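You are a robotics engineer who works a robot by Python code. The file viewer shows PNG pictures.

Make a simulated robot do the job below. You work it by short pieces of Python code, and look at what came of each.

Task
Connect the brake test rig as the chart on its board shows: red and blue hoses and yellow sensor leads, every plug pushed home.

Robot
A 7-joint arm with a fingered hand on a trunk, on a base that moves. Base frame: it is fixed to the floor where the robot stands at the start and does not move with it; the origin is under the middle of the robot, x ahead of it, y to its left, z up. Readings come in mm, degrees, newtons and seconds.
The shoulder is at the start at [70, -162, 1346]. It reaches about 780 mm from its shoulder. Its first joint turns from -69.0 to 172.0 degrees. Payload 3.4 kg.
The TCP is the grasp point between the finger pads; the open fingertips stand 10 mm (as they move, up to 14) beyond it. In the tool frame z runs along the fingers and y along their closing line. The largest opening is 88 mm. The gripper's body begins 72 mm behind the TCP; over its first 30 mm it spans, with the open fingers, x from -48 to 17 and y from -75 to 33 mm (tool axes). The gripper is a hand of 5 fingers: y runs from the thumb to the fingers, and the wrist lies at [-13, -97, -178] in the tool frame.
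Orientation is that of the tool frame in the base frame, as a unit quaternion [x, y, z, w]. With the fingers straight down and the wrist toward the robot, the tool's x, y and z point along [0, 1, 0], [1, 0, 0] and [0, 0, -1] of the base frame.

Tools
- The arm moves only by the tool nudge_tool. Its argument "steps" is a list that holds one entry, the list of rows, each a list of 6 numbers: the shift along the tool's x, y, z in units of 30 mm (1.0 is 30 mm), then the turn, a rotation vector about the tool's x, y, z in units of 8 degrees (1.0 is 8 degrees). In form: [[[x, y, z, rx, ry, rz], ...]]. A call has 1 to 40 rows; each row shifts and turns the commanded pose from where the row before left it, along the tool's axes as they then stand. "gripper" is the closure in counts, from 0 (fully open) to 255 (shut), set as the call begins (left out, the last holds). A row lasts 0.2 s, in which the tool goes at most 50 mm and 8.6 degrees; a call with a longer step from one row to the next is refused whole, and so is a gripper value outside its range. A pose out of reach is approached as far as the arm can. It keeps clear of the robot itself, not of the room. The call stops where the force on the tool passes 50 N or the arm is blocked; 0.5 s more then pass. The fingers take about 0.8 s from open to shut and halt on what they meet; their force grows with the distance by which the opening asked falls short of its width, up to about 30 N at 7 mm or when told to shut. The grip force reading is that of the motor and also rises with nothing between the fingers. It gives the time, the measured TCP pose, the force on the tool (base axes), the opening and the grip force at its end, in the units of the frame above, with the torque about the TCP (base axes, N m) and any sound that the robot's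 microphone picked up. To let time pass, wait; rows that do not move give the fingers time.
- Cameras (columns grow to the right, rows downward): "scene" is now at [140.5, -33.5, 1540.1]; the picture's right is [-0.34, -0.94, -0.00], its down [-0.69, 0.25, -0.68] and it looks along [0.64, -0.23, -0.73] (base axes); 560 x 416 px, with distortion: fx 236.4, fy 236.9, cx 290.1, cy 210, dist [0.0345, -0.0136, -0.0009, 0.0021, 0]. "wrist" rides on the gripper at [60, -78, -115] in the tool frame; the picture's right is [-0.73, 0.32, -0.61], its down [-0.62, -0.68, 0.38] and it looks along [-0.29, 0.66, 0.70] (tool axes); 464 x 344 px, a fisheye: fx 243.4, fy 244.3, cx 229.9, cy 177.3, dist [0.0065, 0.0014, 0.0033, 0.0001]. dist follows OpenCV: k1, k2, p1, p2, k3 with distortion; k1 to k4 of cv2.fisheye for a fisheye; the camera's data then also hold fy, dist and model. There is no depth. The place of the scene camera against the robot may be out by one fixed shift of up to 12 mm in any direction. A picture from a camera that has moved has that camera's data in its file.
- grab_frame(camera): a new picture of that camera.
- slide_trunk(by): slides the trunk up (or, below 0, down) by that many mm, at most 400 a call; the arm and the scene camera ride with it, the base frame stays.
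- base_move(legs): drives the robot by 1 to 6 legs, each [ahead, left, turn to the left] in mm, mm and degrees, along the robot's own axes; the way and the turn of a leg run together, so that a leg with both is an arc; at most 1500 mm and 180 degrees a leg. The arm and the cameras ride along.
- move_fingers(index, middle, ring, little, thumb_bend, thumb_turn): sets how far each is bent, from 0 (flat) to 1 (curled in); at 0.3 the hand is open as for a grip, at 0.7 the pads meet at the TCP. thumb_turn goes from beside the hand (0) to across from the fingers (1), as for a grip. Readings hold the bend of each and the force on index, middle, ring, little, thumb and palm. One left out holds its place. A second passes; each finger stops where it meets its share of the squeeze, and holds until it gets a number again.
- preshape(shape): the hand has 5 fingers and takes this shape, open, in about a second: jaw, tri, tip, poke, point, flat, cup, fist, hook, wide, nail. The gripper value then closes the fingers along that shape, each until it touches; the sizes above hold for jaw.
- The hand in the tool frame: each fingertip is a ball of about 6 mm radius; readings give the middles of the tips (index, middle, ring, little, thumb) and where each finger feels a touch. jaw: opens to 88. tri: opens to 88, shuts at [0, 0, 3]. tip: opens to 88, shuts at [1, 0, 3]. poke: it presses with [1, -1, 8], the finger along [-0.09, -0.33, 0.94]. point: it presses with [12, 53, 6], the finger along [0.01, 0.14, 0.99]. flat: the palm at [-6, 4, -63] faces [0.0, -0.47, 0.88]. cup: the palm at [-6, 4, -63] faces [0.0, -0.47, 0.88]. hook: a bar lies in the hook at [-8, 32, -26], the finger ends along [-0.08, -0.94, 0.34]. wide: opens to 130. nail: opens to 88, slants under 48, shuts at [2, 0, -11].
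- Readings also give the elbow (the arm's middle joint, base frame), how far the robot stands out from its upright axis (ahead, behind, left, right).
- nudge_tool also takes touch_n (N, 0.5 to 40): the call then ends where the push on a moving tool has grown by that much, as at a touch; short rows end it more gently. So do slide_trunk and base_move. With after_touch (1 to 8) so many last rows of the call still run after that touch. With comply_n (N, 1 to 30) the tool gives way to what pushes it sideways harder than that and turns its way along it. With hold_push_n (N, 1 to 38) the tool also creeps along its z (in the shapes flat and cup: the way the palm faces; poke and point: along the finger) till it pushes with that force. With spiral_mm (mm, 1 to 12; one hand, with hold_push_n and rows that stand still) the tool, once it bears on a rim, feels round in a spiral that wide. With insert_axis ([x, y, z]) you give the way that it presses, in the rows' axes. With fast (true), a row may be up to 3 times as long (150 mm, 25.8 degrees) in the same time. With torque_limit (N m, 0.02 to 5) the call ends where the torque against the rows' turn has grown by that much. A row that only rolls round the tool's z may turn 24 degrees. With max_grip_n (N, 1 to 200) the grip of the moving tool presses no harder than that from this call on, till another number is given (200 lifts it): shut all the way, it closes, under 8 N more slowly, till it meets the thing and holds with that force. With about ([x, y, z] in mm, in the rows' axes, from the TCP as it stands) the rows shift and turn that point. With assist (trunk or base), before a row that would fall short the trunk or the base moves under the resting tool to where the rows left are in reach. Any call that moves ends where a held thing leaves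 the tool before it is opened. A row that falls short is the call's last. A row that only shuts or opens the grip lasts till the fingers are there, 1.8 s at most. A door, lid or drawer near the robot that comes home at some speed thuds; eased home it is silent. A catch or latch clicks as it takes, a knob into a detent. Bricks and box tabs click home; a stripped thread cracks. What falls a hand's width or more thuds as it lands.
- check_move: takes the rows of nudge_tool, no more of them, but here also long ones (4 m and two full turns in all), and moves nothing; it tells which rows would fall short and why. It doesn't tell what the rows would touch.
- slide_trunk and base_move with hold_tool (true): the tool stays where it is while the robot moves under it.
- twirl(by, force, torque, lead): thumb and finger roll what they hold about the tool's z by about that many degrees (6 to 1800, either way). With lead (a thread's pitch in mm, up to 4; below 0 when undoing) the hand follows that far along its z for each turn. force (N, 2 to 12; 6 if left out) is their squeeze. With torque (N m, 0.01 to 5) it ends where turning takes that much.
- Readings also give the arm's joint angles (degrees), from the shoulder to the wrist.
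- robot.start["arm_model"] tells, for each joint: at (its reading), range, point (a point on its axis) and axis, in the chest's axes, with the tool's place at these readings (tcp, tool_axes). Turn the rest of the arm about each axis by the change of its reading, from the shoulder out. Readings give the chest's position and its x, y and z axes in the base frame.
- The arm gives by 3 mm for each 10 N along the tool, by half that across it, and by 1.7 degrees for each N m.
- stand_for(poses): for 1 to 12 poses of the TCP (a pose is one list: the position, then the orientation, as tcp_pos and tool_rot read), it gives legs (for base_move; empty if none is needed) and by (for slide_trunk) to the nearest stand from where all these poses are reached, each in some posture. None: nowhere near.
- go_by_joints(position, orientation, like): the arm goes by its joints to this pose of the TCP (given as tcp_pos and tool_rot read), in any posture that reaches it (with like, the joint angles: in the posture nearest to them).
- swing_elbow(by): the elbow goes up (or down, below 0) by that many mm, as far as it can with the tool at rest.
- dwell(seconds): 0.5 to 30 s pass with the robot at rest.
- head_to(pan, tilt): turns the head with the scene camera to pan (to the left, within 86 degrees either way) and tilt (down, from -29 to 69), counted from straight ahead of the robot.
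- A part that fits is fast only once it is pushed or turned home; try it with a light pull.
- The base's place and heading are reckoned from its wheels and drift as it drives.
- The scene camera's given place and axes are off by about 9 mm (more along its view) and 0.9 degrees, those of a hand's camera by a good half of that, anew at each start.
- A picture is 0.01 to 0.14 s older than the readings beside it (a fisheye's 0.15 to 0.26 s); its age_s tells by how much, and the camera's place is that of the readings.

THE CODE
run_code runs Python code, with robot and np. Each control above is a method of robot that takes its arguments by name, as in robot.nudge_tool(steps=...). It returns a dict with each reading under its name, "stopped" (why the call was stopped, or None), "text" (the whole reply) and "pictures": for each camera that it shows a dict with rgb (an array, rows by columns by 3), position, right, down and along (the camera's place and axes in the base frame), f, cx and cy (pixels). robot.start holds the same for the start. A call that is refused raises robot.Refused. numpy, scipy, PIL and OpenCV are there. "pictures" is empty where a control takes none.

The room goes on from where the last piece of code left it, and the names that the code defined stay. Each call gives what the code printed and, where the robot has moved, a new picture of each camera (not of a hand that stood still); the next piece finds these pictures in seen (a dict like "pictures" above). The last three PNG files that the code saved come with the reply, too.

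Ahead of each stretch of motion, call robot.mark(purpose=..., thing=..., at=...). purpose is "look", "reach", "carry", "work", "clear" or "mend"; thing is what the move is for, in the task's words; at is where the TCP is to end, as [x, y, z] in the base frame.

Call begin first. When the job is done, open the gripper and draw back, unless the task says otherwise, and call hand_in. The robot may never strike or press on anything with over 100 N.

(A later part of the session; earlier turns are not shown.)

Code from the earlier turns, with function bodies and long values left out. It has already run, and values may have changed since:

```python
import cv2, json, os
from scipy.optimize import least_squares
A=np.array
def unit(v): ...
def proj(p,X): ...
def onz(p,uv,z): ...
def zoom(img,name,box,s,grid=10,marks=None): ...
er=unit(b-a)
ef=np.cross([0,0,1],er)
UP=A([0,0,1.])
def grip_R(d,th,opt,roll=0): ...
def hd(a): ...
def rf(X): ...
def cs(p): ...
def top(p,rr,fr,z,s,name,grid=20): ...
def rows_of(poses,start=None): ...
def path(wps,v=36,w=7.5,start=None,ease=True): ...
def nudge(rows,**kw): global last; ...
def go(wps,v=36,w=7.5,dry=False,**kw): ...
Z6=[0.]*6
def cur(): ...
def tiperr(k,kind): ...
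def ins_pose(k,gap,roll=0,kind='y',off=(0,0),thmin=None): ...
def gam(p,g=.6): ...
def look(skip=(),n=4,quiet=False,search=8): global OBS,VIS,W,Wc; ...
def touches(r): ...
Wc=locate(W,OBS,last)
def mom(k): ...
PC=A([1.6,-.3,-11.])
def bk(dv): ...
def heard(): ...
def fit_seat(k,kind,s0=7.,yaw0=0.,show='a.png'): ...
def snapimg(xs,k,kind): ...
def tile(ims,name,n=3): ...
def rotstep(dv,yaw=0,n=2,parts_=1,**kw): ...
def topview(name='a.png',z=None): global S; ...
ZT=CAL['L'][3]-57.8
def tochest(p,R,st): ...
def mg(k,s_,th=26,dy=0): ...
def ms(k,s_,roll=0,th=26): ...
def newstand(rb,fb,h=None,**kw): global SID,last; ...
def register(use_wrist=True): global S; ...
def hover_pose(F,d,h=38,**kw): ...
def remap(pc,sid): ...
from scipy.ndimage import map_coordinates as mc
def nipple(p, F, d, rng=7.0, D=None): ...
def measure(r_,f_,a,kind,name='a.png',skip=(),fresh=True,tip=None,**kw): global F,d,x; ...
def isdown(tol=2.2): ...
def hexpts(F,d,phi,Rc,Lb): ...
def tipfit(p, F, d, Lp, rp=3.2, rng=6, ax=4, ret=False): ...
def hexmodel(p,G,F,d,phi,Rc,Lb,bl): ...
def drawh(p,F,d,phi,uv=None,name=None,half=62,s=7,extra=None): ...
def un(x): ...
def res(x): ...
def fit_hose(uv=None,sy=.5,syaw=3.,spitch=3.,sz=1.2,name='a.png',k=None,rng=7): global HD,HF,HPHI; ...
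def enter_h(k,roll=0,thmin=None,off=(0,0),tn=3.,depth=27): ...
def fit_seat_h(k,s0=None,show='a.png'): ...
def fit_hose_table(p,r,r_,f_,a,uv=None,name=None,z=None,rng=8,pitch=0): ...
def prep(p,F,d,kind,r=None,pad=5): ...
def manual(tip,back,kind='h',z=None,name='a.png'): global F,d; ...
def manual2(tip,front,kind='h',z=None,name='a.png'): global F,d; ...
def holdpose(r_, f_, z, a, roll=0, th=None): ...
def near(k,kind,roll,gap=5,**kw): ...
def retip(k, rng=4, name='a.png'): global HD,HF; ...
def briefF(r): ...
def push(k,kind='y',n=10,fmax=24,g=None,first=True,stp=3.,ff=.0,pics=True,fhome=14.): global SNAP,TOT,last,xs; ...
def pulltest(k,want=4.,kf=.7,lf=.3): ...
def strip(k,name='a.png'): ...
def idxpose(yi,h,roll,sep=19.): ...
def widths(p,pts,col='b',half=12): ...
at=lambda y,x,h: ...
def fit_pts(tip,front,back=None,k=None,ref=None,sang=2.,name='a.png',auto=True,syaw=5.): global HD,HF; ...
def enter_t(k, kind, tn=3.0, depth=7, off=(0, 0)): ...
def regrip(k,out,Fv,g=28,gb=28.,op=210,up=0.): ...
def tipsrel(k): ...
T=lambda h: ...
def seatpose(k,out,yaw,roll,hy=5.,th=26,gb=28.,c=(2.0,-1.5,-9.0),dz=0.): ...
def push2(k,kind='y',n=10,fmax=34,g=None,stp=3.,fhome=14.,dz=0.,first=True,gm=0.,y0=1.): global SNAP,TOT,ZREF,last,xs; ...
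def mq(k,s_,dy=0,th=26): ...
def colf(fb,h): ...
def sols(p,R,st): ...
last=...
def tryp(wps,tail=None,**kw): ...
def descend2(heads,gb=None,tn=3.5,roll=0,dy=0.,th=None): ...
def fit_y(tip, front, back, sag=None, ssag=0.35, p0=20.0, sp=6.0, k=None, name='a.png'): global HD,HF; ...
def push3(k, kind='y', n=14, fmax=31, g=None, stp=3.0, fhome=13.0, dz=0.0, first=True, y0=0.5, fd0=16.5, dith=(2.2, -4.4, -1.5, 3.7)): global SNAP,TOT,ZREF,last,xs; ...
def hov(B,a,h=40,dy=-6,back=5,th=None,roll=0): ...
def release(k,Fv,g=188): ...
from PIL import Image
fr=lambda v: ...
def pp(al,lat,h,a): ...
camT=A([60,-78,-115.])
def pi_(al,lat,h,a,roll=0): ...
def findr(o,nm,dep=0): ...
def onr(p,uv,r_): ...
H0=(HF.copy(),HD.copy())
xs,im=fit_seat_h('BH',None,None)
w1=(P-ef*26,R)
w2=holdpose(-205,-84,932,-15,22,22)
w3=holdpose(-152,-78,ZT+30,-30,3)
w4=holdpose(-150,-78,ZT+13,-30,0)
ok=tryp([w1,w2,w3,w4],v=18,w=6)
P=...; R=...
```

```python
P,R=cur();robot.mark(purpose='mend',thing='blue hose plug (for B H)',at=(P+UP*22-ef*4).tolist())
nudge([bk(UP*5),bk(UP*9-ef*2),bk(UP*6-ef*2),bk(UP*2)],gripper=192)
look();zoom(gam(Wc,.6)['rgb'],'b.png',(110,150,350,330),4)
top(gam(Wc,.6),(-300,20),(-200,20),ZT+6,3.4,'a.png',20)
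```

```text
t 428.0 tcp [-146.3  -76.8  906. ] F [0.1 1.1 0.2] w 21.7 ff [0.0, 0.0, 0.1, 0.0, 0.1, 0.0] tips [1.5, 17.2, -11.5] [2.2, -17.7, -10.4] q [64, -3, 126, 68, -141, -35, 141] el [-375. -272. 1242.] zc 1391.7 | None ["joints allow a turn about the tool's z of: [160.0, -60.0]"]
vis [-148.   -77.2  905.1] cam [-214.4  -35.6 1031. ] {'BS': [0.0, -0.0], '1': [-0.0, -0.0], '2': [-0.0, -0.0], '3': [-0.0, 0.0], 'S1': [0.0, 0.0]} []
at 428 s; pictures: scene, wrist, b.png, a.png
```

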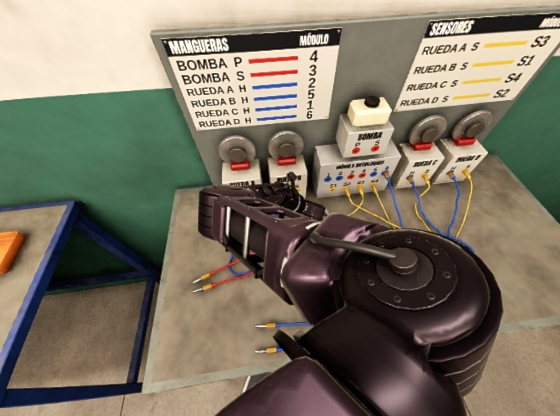

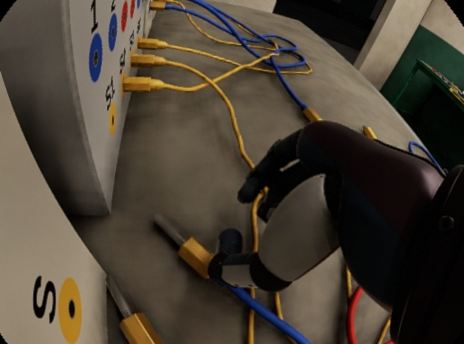

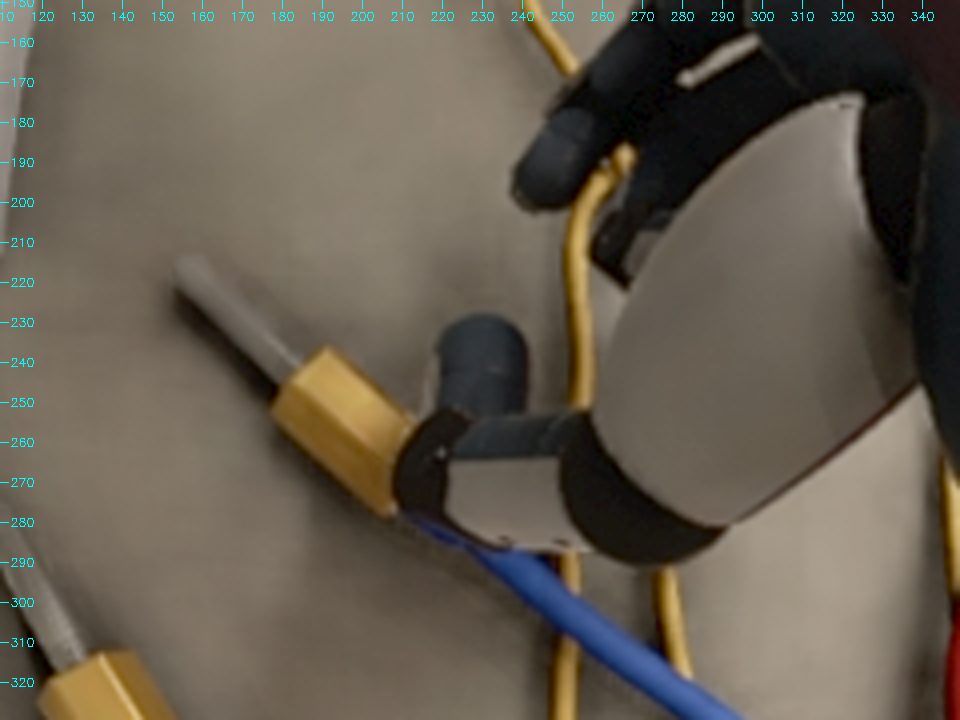

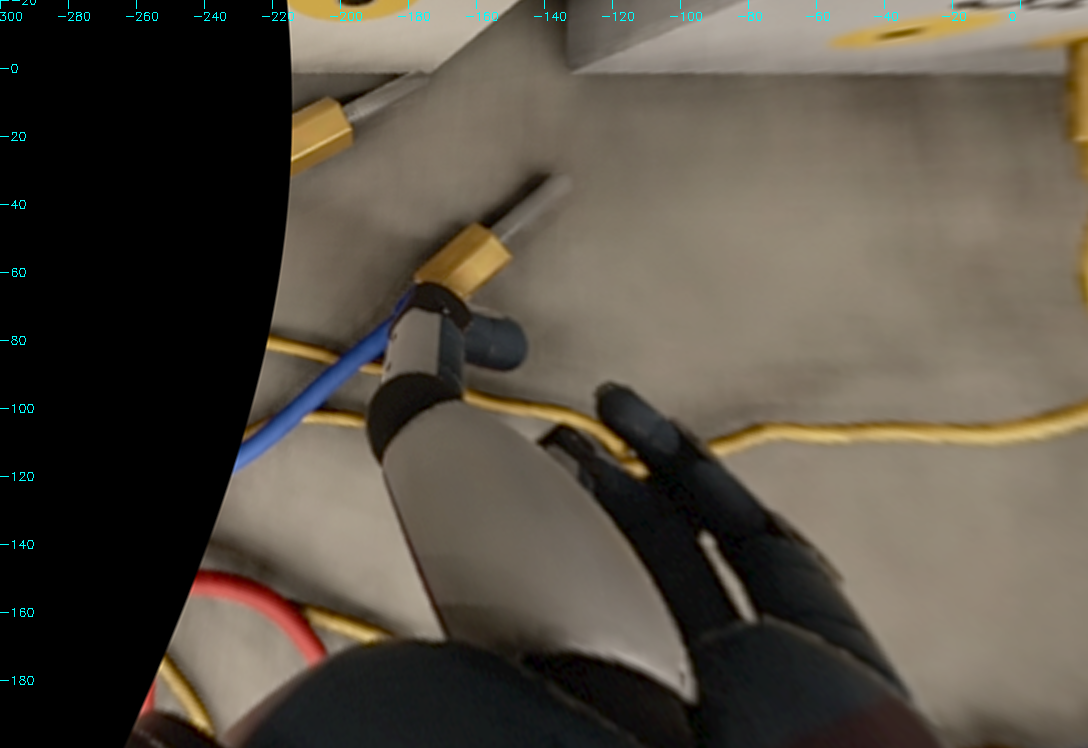

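```python
F,d,x=fit_hose_table(Wc,last,-155,-50,-48,name='a.png');TH=27;GB=28
B=F-d*GB;s_=np.cross(d,UP);print(rf(B))
Rg=grip_R(hd(-36),27,'A',0);gp=B-Rg@PC;print(rf(gp+Rg@camT))
robot.mark(purpose='mend',thing='blue hose plug (for B H)',at=gp.tolist())
go([(gp+UP*24-ef*2,Rg),(gp+UP*18,Rg)],v=12,w=4)
look();F,d,x=fit_hose_table(Wc,last,*x[:3],name='b.png');B=F-d*GB;P,R=cur()
for i in (0,4): print(i,fr(P+R@A(last['fingertips'][i])))
```

```text
hose plug [-160.0, -51.15, -42.75, 0.22, -13.11] uv [152.6 225. ] tip res [-0.3 -0.7]
[-179.   -71.7  888.1]
[-239.   -22.1 1007.3]
t 429.2 tcp [-175.1  -70.5  895.6] F [-0.1  0.2  0.1] w 21.7 ff [0.1, 0.0, 0.0, 0.0, 0.0, 0.0] tips [1.5, 17.2, -11.5] [2.2, -17.7, -10.4] q [61, -2, 123, 55, -143, -48, 154] el [-366. -272. 1233.] zc 1392.0 | None ["joints allow a turn about the tool's z of: [160.0, -60.0]"]
vis [-175.4  -69.6  896.9] cam [-239.2  -23.5 1022.6] {'BS': [0.1, -0.0], '1': [-0.0, 0.1], '2': [-0.0, -0.0]} []
hose plug [-157.44, -48.93, -43.57, -0.0, -2.88] uv [155.6 189.2] tip res [-0.7 -2.8]
0 [-1.1 18.7 27. ]
4 [ -4.5 -16.1  26.4]
at 429 s; pictures: scene, wrist, a.png, b.png
```

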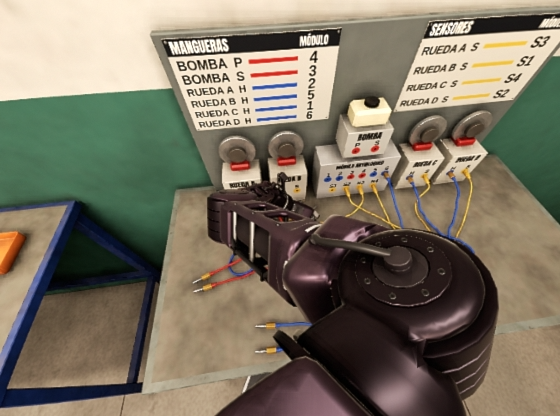

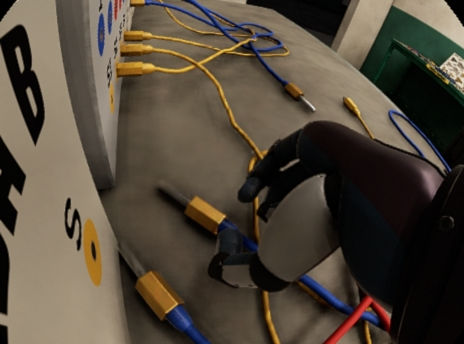

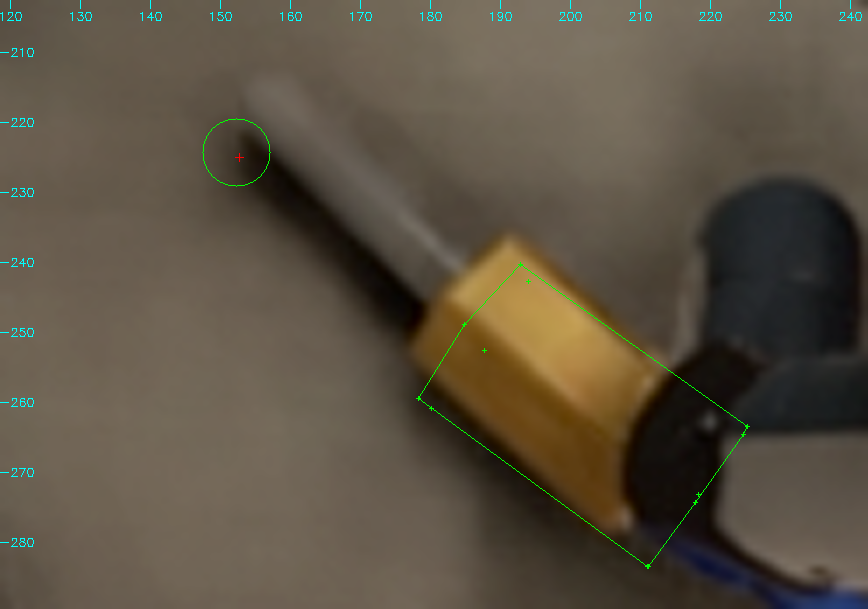

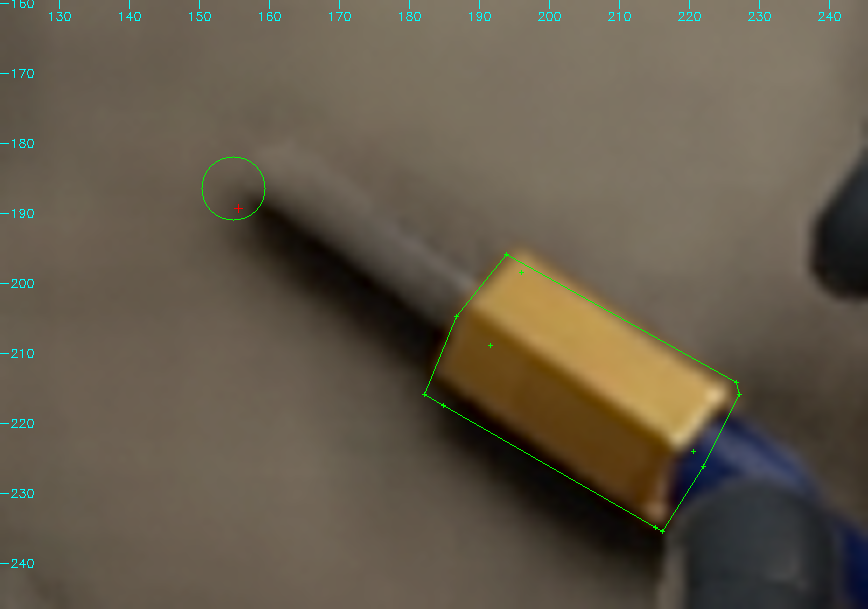

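```python
for zt in(3.3,7.3):
    T=onz(Wc,A([161.5,184.5]),ZT+zt);F=onz(Wc,A([189.,205]),ZT+7.5);Bk=onz(Wc,A([220.,225]),ZT+7.5+(7.3-zt)*.85)
    print(rf(T),rf(F),rf(Bk),np.linalg.norm(T-F),np.linalg.norm(F-Bk),np.degrees(np.arctan2(-(T-F)@er,(T-F)@ef)),np.degrees(np.arctan2(-(F-Bk)@er,(F-Bk)@ef)))
for uv in[(232,231),(250,244),(305,283),(340,304)]: print(uv,rf(onz(Wc,A(uv,float),ZT+7)),rf(onz(Wc,A(uv,float),ZT+14)))
```

```text
[-134.   -33.6  884.1] [-156.1  -49.   888.3] [-175.5  -64.4  891.7] 27.341096434442782 24.96978494911706 -55.13621215612415 -51.597178978270776
[-137.   -33.3  888.1] [-156.1  -49.   888.3] [-173.9  -65.5  888.3] 24.768940027130725 24.172108863059407 -50.562810322845394 -47.18726078949012
(232, 231) [-179.2  -72.1  887.8] [-182.3  -69.5  894.8]
(250, 244) [-190.3  -80.7  887.8] [-192.8  -77.7  894.8]
(305, 283) [-224.6 -106.8  887.8] [-225.4 -102.4  894.8]
(340, 304) [-246.6 -125.3  887.8] [-246.2 -120.   894.8]
at 429 s; pictures: none, as the robot has not moved
```

```python
T=onz(Wc,A([161.5,184.5]),ZT+3.3);F=onz(Wc,A([189.,205]),ZT+7.5);Bk=onz(Wc,A([220.,225]),ZT+10.8);d3=unit(T-Bk);d=unit(d3*[1,1,0]);s_=np.cross(d,UP)
B=F-d3*29.5;print(rf(B))
Rg=grip_R(hd(-41),26,'A',6);PCc=A([2.5,-2.,-10.6]);gp=B-Rg@PCc;print(rf(gp+Rg@camT))
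robot.mark(purpose='mend',thing='blue hose plug (for B H)',at=gp.tolist())
ps=path([(gp+UP*9,Rg)],v=4,w=3,ease=False)+[(gp+UP*h,Rg) for h in(5,2,.5,0,0)]
nudge(rows_of(ps),touch_n=4)
look();P,R=cur()
for i in (0,4): print(i,fr(P+R@A(last['fingertips'][i])))
zoom(gam(Wc,.5)['rgb'],'b.png',(140,150,290,260),7)
```

```text
[-179.6  -66.4  892.5]
[-223.3  -20.6 1018.9]
t 431.1 tcp [-177.4  -65.3  880.2] F [ 0.5  0.7 -0.7] w 21.7 ff [0.0, 0.0, 0.0, 0.0, 0.0, 0.1] tips [1.5, 17.2, -11.5] [2.2, -17.7, -10.4] q [59, 0, 120, 51, -132, -50, 152] el [-351. -271. 1221.] zc 1391.9 | None ["joints allow a turn about the tool's z of: [140.0, -70.0]"]
vis [-177.9  -65.   880.2] cam [-225.2  -19.7 1013.3] {'BS': [0.0, -0.0]} []
0 [ 2.7 18.4  8.6]
4 [ -3.9 -15.8  11.5]
at 431 s; pictures: scene, wrist, b.png
```

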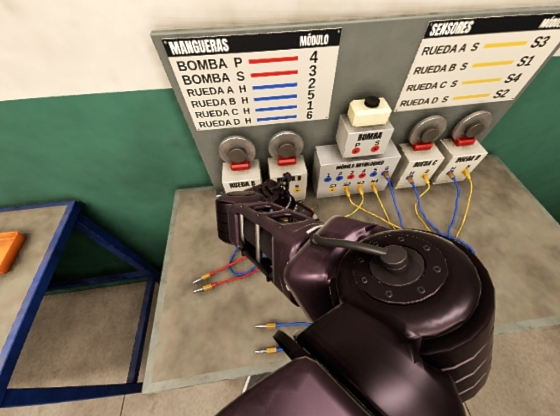

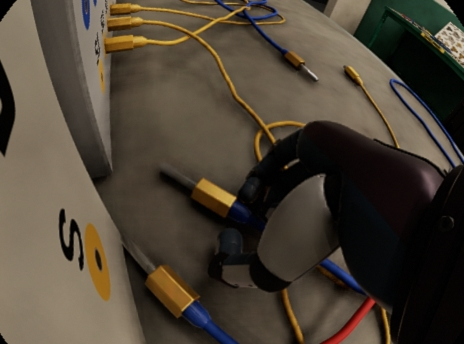

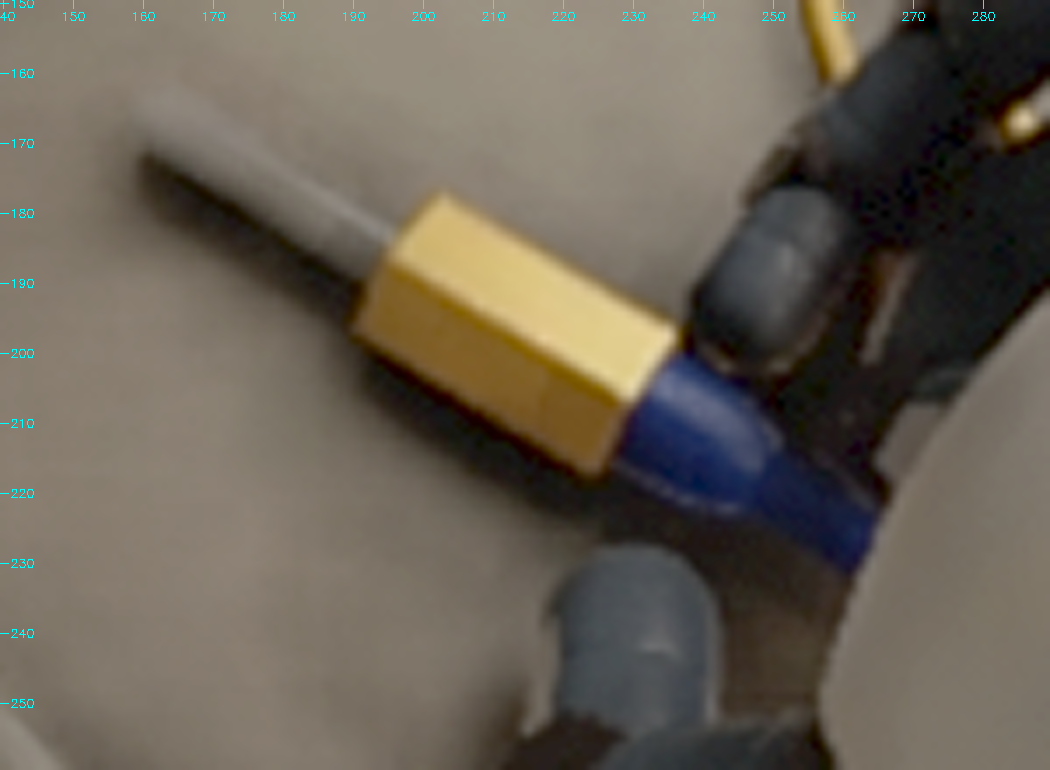

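```python
for zt,zf,zb in((3.3,7.5,10.8),(7.3,7.3,7.3),(5.3,7.4,9.)):
    T=onz(Wc,A([164.,167.]),ZT+zt);F_=onz(Wc,A([194.,187]),ZT+zf);Bk=onz(Wc,A([229.5,207]),ZT+zb)
    a1=onz(Wc,A([203.,177]),ZT+zf+7.3);a2=onz(Wc,A([236.5,196.5]),ZT+zb+7.3);b1=onz(Wc,A([195.,186.5]),ZT+zf+7.3);b2=onz(Wc,A([229.5,207]),ZT+zb+7.3)
    print(fr(T),fr(F_),fr(Bk),'nipple %.1f body %.1f edges %.1f %.1f'%(np.linalg.norm(T-F_),np.linalg.norm(F_-Bk),np.linalg.norm(a1-a2),np.linalg.norm(b1-b2)))
```

```text
[55.4  0.9  3.3] [30.1 -0.2  7.5] [ 5.6  0.7 10.8] nipple 25.7 body 24.7 edges 23.0 23.1
[53.5 -1.2  7.3] [30.2 -0.1  7.3] [6.  2.6 7.3] nipple 23.3 body 24.3 edges 22.5 22.6
[54.4 -0.1  5.3] [30.1 -0.2  7.4] [5.8 1.7 9. ] nipple 24.4 body 24.4 edges 22.6 22.8
at 431 s; pictures: none, as the robot has not moved
```

```python
nudge([bk(UP*.9),Z6,Z6,Z6,Z6],gripper=255,max_grip_n=15)
look();P,R=cur()
for i in (0,4): print(i,fr(P+R@A(last['fingertips'][i])))
zoom(gam(Wc,.5)['rgb'],'b.png',(140,150,290,260),7)
```

```text
t 433.2 tcp [-178.   -65.7  883.4] F [ 0.1 -0.9  0.2] w 3.6 ff [12.1, 0.0, 0.1, 0.0, 11.9, 0.1] tips [2.7, 6.5, -10.7] [2.4, -12.0, -11.5] q [59, 0, 120, 52, -132, -49, 151] el [-355. -269. 1223.] zc 1391.9 | None ['mean force: [0.23, 0.01, 0.25]', 'touch: [[0.8, 1.9, -5.9], -, -, -, [0.8, -8.0, -6.5]]', "joints allow a turn about the tool's z of: [140.0, -70.0]"]
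vis [-178.5  -65.9  882.8] cam [-225.5  -20.9 1016. ] {'BS': [0.0, -0.0], '1': [-0.0, -0.0]} []
0 [ 0.7  8.1 12.1]
4 [-3.9 -9.7 14.6]
at 433 s; pictures: scene, wrist, b.png
```

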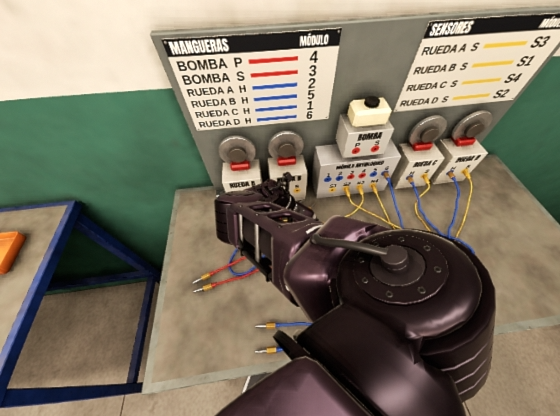

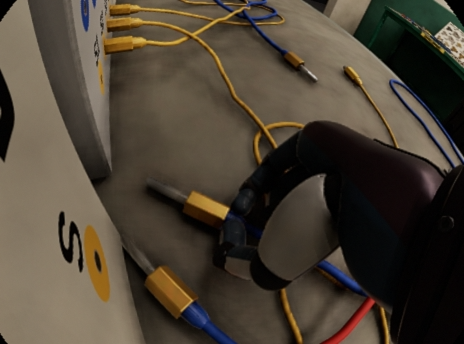

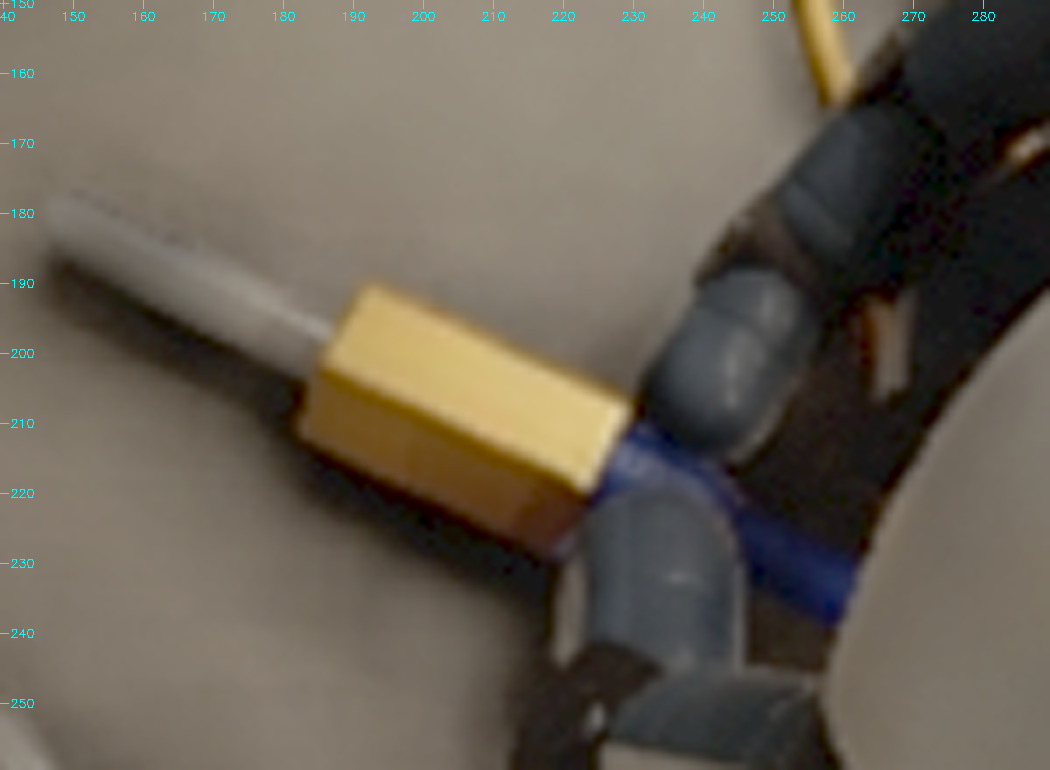

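```python
P,R=cur();c=P+R@PCc;Rg=grip_R(hd(-37),26,'A',3);gp=A([c[0],c[1],ZT+9.3])-Rg@PCc;print(rf(gp+Rg@camT))
robot.mark(purpose='mend',thing='blue hose plug (for B H)',at=gp.tolist())
ps=[(P,R)]+path([(gp,Rg)],v=1.6,w=2,ease=False)+[(gp,Rg)]
nudge(rows_of(ps),gripper=208)
look();P,R=cur()
for i in (0,4): print(i,fr(P+R@A(last['fingertips'][i])))
zoom(gam(Wc,.5)['rgb'],'b.png',(140,150,290,260),7)
```

```text
[-232.7  -20.4 1013. ]
t 435.3 tcp [-178.2  -66.3  878.6] F [ 0.6  0.4 -0.1] w 17.2 ff [0.0, 0.0, 0.0, 0.0, 0.0, 0.0] tips [1.4, 15.2, -9.9] [2.2, -14.2, -11.1] q [57, 0, 118, 49, -134, -51, 152] el [-349. -277. 1212.] zc 1391.9 | None ["joints allow a turn about the tool's z of: [140.0, -70.0]"]
vis [-177.7  -65.   878.7] cam [-233.7  -19.3 1008.1] {'BS': [0.0, -0.0]} []
0 [ 3.8 15.9  6.6]
4 [ -4.2 -12.3   9.5]
at 435 s; pictures: scene, wrist, b.png
```

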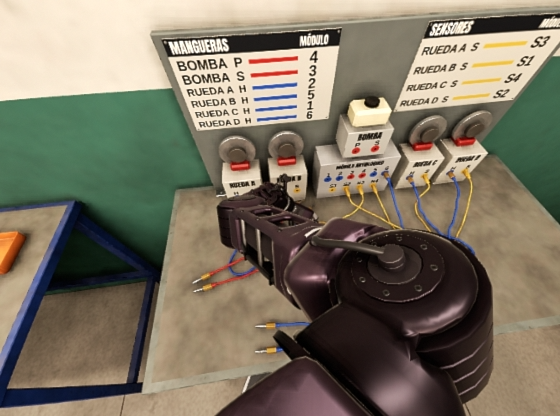

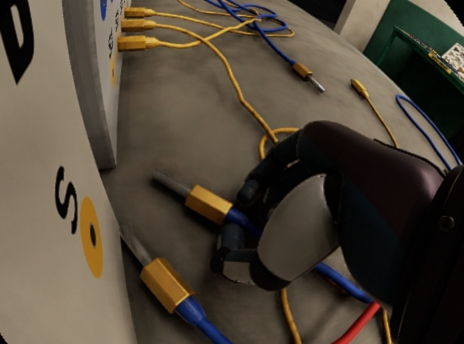

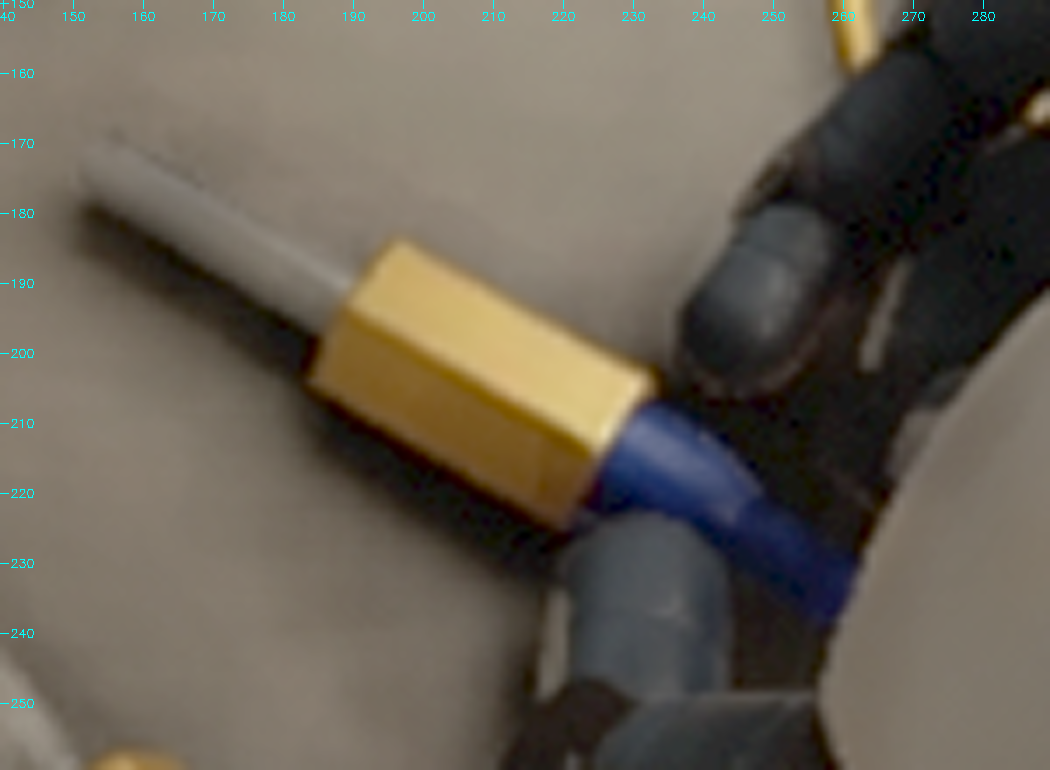

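```python
nudge([Z6]*4,gripper=255,max_grip_n=15)
look();P,R=cur()
for i in (0,4): print(i,fr(P+R@A(last['fingertips'][i])))
zoom(gam(Wc,.5)['rgb'],'b.png',(135,150,285,260),7)
```

```text
t 437.0 tcp [-178.1  -66.4  878.7] F [ 0.8  0.2 -0.2] w 5.9 ff [4.9, 0.0, 0.0, 0.0, 4.8, 0.0] tips [3.1, 6.9, -10.9] [2.4, -11.4, -12.0] q [57, 0, 118, 49, -134, -51, 152] el [-349. -277. 1212.] zc 1391.9 | None ['mean force: [-0.12, 0.09, 0.09]', 'touch: [[2.2, 2.6, -9.7], -, -, -, [2.4, -5.3, -11.2]]', "joints allow a turn about the tool's z of: [140.0, -70.0]"]
vis [-177.4  -65.   878.8] cam [-233.4  -19.2 1008.3] {'BS': [0.0, -0.0]} []
0 [2.7 7.8 8.8]
4 [-3.5 -9.4 10.4]
at 437 s; pictures: scene, wrist, b.png
```

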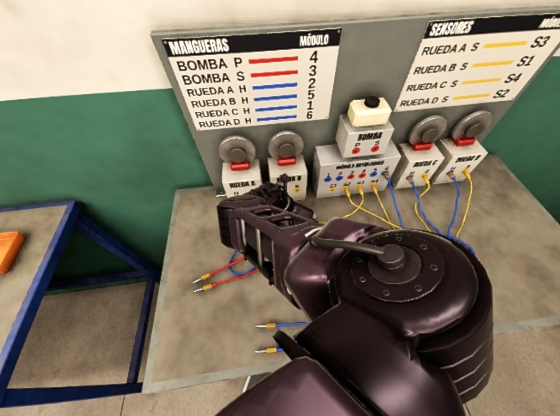

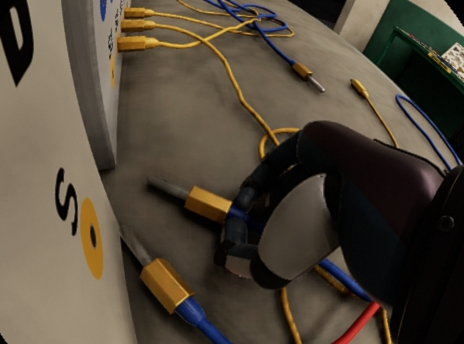

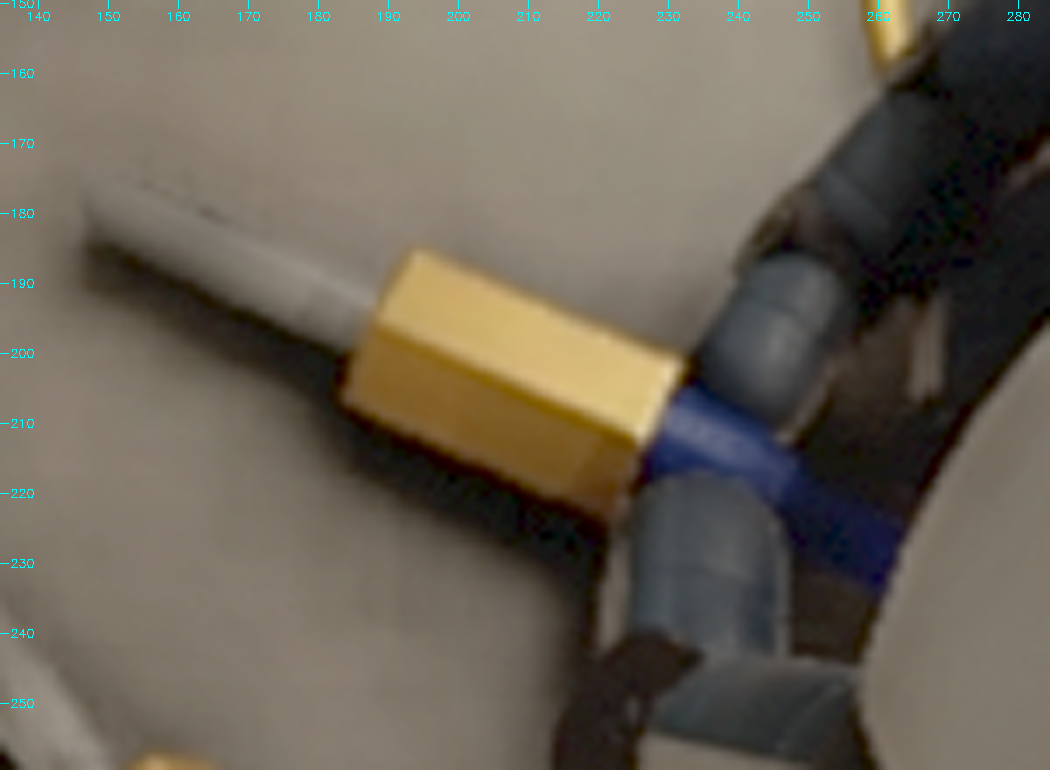

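```python
P,R=cur()
T=onz(Wc,A([151.,180.]),ZT+4.5);F_=onz(Wc,A([186.,197.5]),ZT+7.6);c=P+R@((A(last['fingertips'][0])+A(last['fingertips'][4]))/2)-UP*.8
print(fr(T),fr(F_),fr(c),np.linalg.norm(T-F_))
HD=R.T@unit(T-c);HF=R.T@(F_-P);print(HF,np.degrees(np.arctan2(HD[2],HD[0])),np.degrees(np.arcsin(HD[1])))
robot.mark(purpose='carry',thing='blue hose plug to B H',at=ins_pose('BH',17,30,'h')[0].tolist())
nudge([Z6]*3,gripper=255,max_grip_n=17)
w1=(P+UP*14-ef*5,R);w2=holdpose(-200,-88,922,-20,14,27)
go([w1,w2],v=12,w=5)
look();zoom(gam(Wc,.5)['rgb'],'b.png',(130,140,280,260),7)
```

```text
[ 53.1 -15.9   4.5] [ 28.4 -11.4   7.6] [-0.4 -0.8  8.8] 25.403533221020822
[29.3 -4.2  3.8] 30.373637722962762 0.7170223014510266
t 437.7 tcp [-178.1  -66.3  878.7] F [ 0.1 -0.4 -0.4] w 5.7 ff [5.8, 0.1, 0.0, 0.0, 6.1, 0.0] tips [3.1, 6.9, -10.9] [2.4, -11.4, -12.0] q [57, 0, 118, 49, -134, -51, 152] el [-349. -277. 1212.] zc 1391.9 | None ['mean force: [0.17, 0.42, -0.05]', 'touch: [[2.3, 2.9, -9.4], -, -, -, [2.6, -6.5, -11.5]]', "joints allow a turn about the tool's z of: [140.0, -70.0]"]
t 439.6 tcp [-199.3  -83.6  910.4] F [ 0.9  0.6 -0.6] w 4.9 ff [5.7, 0.1, 0.1, 0.0, 5.7, 0.0] tips [3.1, 6.9, -10.9] [2.5, -9.8, -12.3] q [77, -2, 145, 84, -144, -7, 132] el [-393. -252. 1302.] zc 1394.2 | None ['touch: [[2.7, 2.4, -10.1], -, -, -, [2.1, -6.2, -10.6]]', "joints allow a turn about the tool's z of: [140.0, -40.0]"]
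vis [-200.9  -82.8  911.4] cam [-243.3  -66.3 1052.5] {'BH': [-0.0, -0.0], 'BS': [0.1, -0.0], '1': [-0.0, -0.1], 'S1': [-0.1, 0.1]} []
at 440 s; pictures: scene, wrist, b.png
```

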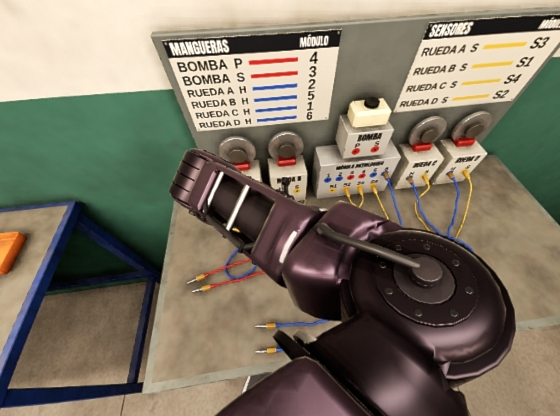

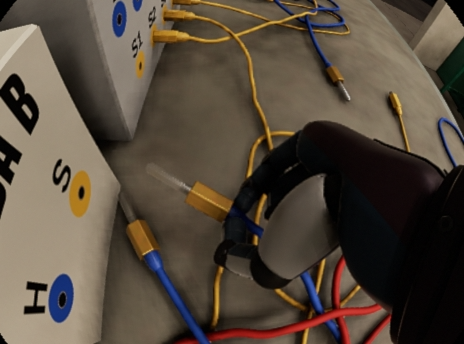

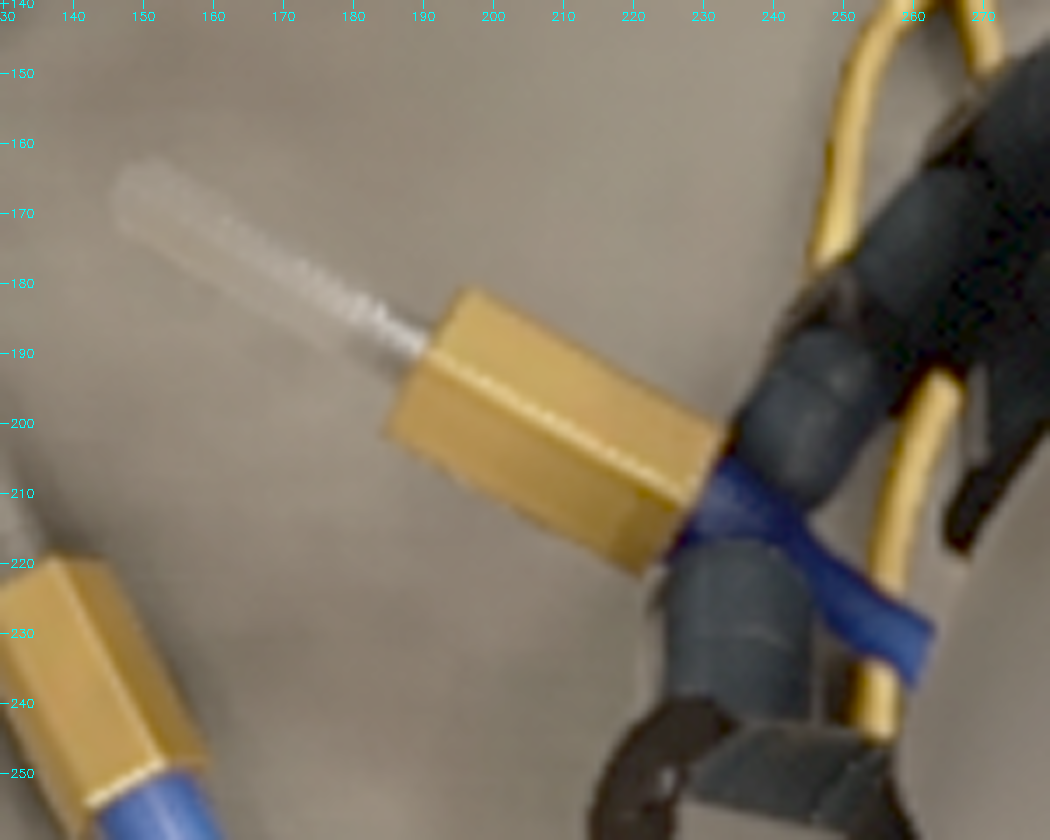

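```python
from scipy.ndimage import gaussian_filter as gf
EH=dict(Rc=8.3,Lb=23.3,Lt=27.5)
def hexedges(p,F,d,phi,Rc,Lb):
    V=hexpts(F,d,phi,Rc,Lb);c=p['position'];U=proj(p,V);E=[]
    nv=[unit((V[i]+V[(i+1)%6])/2-F) for i in range(6)];cv=[nv[i]@unit(c-(V[i]+V[6+(i+1)%6])/2) for i in range(6)]
    fv=d@unit(c-F);bv=-d@unit(c-F+d*Lb)
    for i in range(6):
        a,b=cv[i-1],cv[i]
        if max(a,b)>0:
            if min(a,b)>.16 or (min(a,b)<=0 and max(a,b)>0): E.append((i,6+i,'ridge' if min(a,b)>0 else 'sil'))
        if cv[i]>.35: E.append((i,(i+1)%6,'front'));E.append((6+i,6+(i+1)%6,'back'))
    return E
def edgepts(p,V,E,rng):
    I=gf(p['rgb'].astype(float)**.8,(.45,.45,0));U=proj(p,V);out=[];ts=np.arange(-rng-.6,rng+.61,.1)
    for a,b,kind in E:
        L=np.linalg.norm(U[b]-U[a]);e=(U[b]-U[a])/L;n=A([-e[1],e[0]])
        for t in (np.linspace(.12,.85,10) if kind in('ridge','sil') else np.linspace(.25,.75,4)):
            q=proj(p,V[a]*(1-t)+V[b]*t)
            pr=sum(np.stack([mc(I[...,k],(q+e*o+ts[:,None]*n)[:,::-1].T,order=3,prefilter=False,mode='nearest') for k in range(3)],1) for o in(-.7,0,.7))/3
            g=np.linalg.norm(np.gradient(pr,axis=0),axis=1)*10;gw=g*np.exp(-ts**2/(2*(rng*1.1)**2));i=np.argmax(gw)
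            while 0<i<len(g)-1 and max(g[i-1],g[i+1])>g[i]: i+=1 if g[i+1]>g[i-1] else -1
            if 1<i<len(g)-2 and g[i]>.6: out.append((a,b,t,q+n*ts[i],n,min(g[i]/3,1.)**.5*(.6 if kind=='ridge' else 1),kind))
    return out
def edgefit(p,F,d,phi,uv=None,prior=None,free_size=False,name=None,ssz=.25,rngs=(2.5,1.6,1.2)):
    s=unit(np.cross(d,UP));u=np.cross(s,d);x=A([0,0,0,0,0,phi,EH['Rc'],EH['Lb'],EH['Lt']])
    un=lambda x:(F+d*x[0]+s*x[1]+u*x[2],unit(d+s*np.radians(x[3])+u*np.radians(x[4])))
    for rng in rngs:
        V=hexpts(*un(x),*x[5:8]);ob=edgepts(p,V,hexedges(p,*un(x),*x[5:8]),rng)
        ia,ib,tt,Q,N,Wt=[A([o[k] for o in ob]) for k in range(6)]
        def res(x):
            F_,d_=un(x);V=hexpts(F_,d_,*x[5:8]);q=proj(p,V[ia]*(1-tt[:,None])+V[ib]*tt[:,None])
            return np.r_[((q-Q)*N).sum(1)*Wt/.45,(proj(p,F_+d_*x[8])-uv)/.35 if uv is not None else [],prior(F_,d_) if prior else [],(x[5]-phi)/25,(x[6:]-[EH['Rc'],EH['Lb'],EH['Lt']])/(5 if free_size else A([ssz*.5,ssz*.5,ssz*.3]))]
        o=least_squares(res,x,loss='soft_l1',f_scale=1.2);x=o.x
    F_,d_=un(x);cov=np.linalg.pinv(o.jac.T@o.jac)
    c=proj(p,F_+d_*3);box=[max(int(c[0]-58),0),max(int(c[1]-42),0),int(c[0]+58),int(c[1]+42)];sc=8
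    im=zoom(gam(p,.65)['rgb'],None,box,sc,10);T=lambda h:tuple(map(int,((h-box[:2]+.5)*sc-.5).round()));U=proj(p,hexpts(F_,d_,*x[5:8]))
    for a,b,_ in hexedges(p,F_,d_,*x[5:8]): cv2.line(im,T(U[a]),T(U[b]),(0,255,0),1)
    for q in Q: cv2.circle(im,T(q),2,(255,0,0),-1)
    C=F_+d_*x[8];r_=np.linalg.norm(proj(p,C+unit(np.cross(d_,C-p['position']))*3.2)-proj(p,C));cv2.circle(im,T(proj(p,C)),int(r_*sc),(0,255,0),1)
    if name: Image.fromarray(im).save(name)
    return F_,d_,x,np.sqrt(np.diag(cov)),np.median(abs(o.fun[:len(Q)]))*.45,im
look(n=8,quiet=True);W_lift=(dict(Wc),dict(last))
zoom(gam(Wc,.6)['rgb'],'a.png',(105,185,185,285),8)
```

```text
at 440 s; pictures: a.png
```

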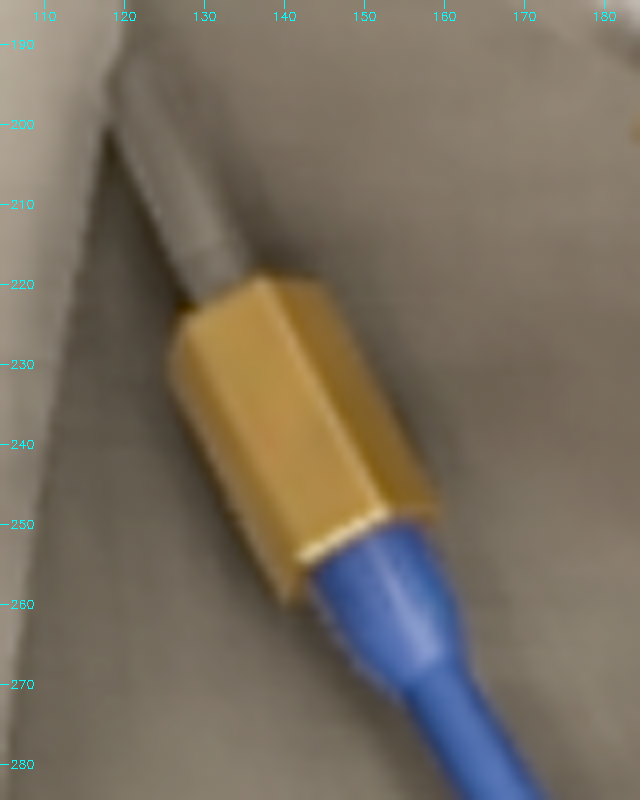

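```python
F_=onz(Wc,A([135.,224]),ZT+7.3);Bk=onz(Wc,A([148.5,252.5]),ZT+7.3);d_=unit(F_-Bk)
F_,d_,x_,sd,med,im1=edgefit(Wc,F_,d_,0,prior=lambda F,d:[(F[2]-ZT-7.3)/.1],free_size=True)
print(rf(F_),np.degrees(np.arcsin(d_[2])),x_[5:],sd,med)
P,R=cur();HF,HD=REF=(A([29.,-3.,1.]),unit(A([.92,.03,.39])))
fit_pts((150.5,167.5),(190.5,190.5),(229,211),sang=10,syaw=8,auto=False,name=None)
C=(A(last['fingertips'][0])+A(last['fingertips'][4]))/2
def pinchprior(sy=.8,sz=2.):
    P,R=cur();t=touches(last);C=(A(last['fingertips'][0])+A(last['fingertips'][4]))/2
    def f(F,d):
        f_,d_=R.T@(F-P),R.T@d;c=f_+d_*((C-f_)@d_);u0=unit(np.cross([0,1,0],d_));return [(c[1]-C[1])/sy,((c-C)@u0)/sz]
    return f
ims=[im1]
for uv,pr in((None,None),(None,pinchprior()),(A([150.5,167.5]),pinchprior())):
    F_,d_,x_,sd,med,im=edgefit(Wc,P+R@HF,R@HD,20,uv,pr);f_,e_=R.T@(F_-P),R.T@d_
    print(f_,'pitch %.1f yaw %.1f'%(np.degrees(np.arctan2(e_[2],e_[0])),np.degrees(np.arcsin(e_[1]))),'pinch',f_+e_*((C-f_)@e_),C,'tip',f_+e_*31,x_[5:],sd[:5],med)
tile([im1,im],'a.png',2)
```

```text
[-204.   -19.6  888.1] -8.261347355060495 [-2.4  7.9 24.7 27.5] [0.3 0.1 0.1 0.5 2.8 1.1 0.1 0.5 5. ] 0.11365389835780651
in hand F [29.4 -1.2 -0.6] pitch 21.4(+-1.1) yaw 2.6(+-0.8) pinch [  2.9  -2.5 -11. ] fingers [  3.2  -1.2 -12. ] back 28.6 tip [58.6  0.3 10.8] uv [150.5 167.5] res [-0.3  0.3  1.4 -0.8 -0.7 -0.3 -1.6 -1.   0.1 -0.2]
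[29.7 -0.9 -1.8] pitch 20.7 yaw 4.3 pinch [  3.   -3.  -11.9] [  2.8  -1.5 -11.6] tip [58.6  1.4  9.2] [11.1  8.2 23.3 27.5] [0.6 0.5 1.4 2.1 5.1] 0.26033151330448756
[30.5 -1.  -2.2] pitch 15.5 yaw 1.5 pinch [  2.4  -1.8 -10. ] [  2.8  -1.5 -11.6] tip [60.3 -0.2  6.1] [12.2  8.2 23.3 27.5] [0.2 0.5 1.4 1.3 2.6] 0.25407986375428887
[29.9 -1.2 -1.1] pitch 20.1 yaw 1.7 pinch [  2.6  -2.1 -11.1] [  2.8  -1.5 -11.6] tip [59.  -0.3  9.5] [ 8.6  8.1 23.4 27.5] [0.2 0.3 0.8 0.6 1.2] 0.27585869748772446
at 440 s; pictures: a.png
```

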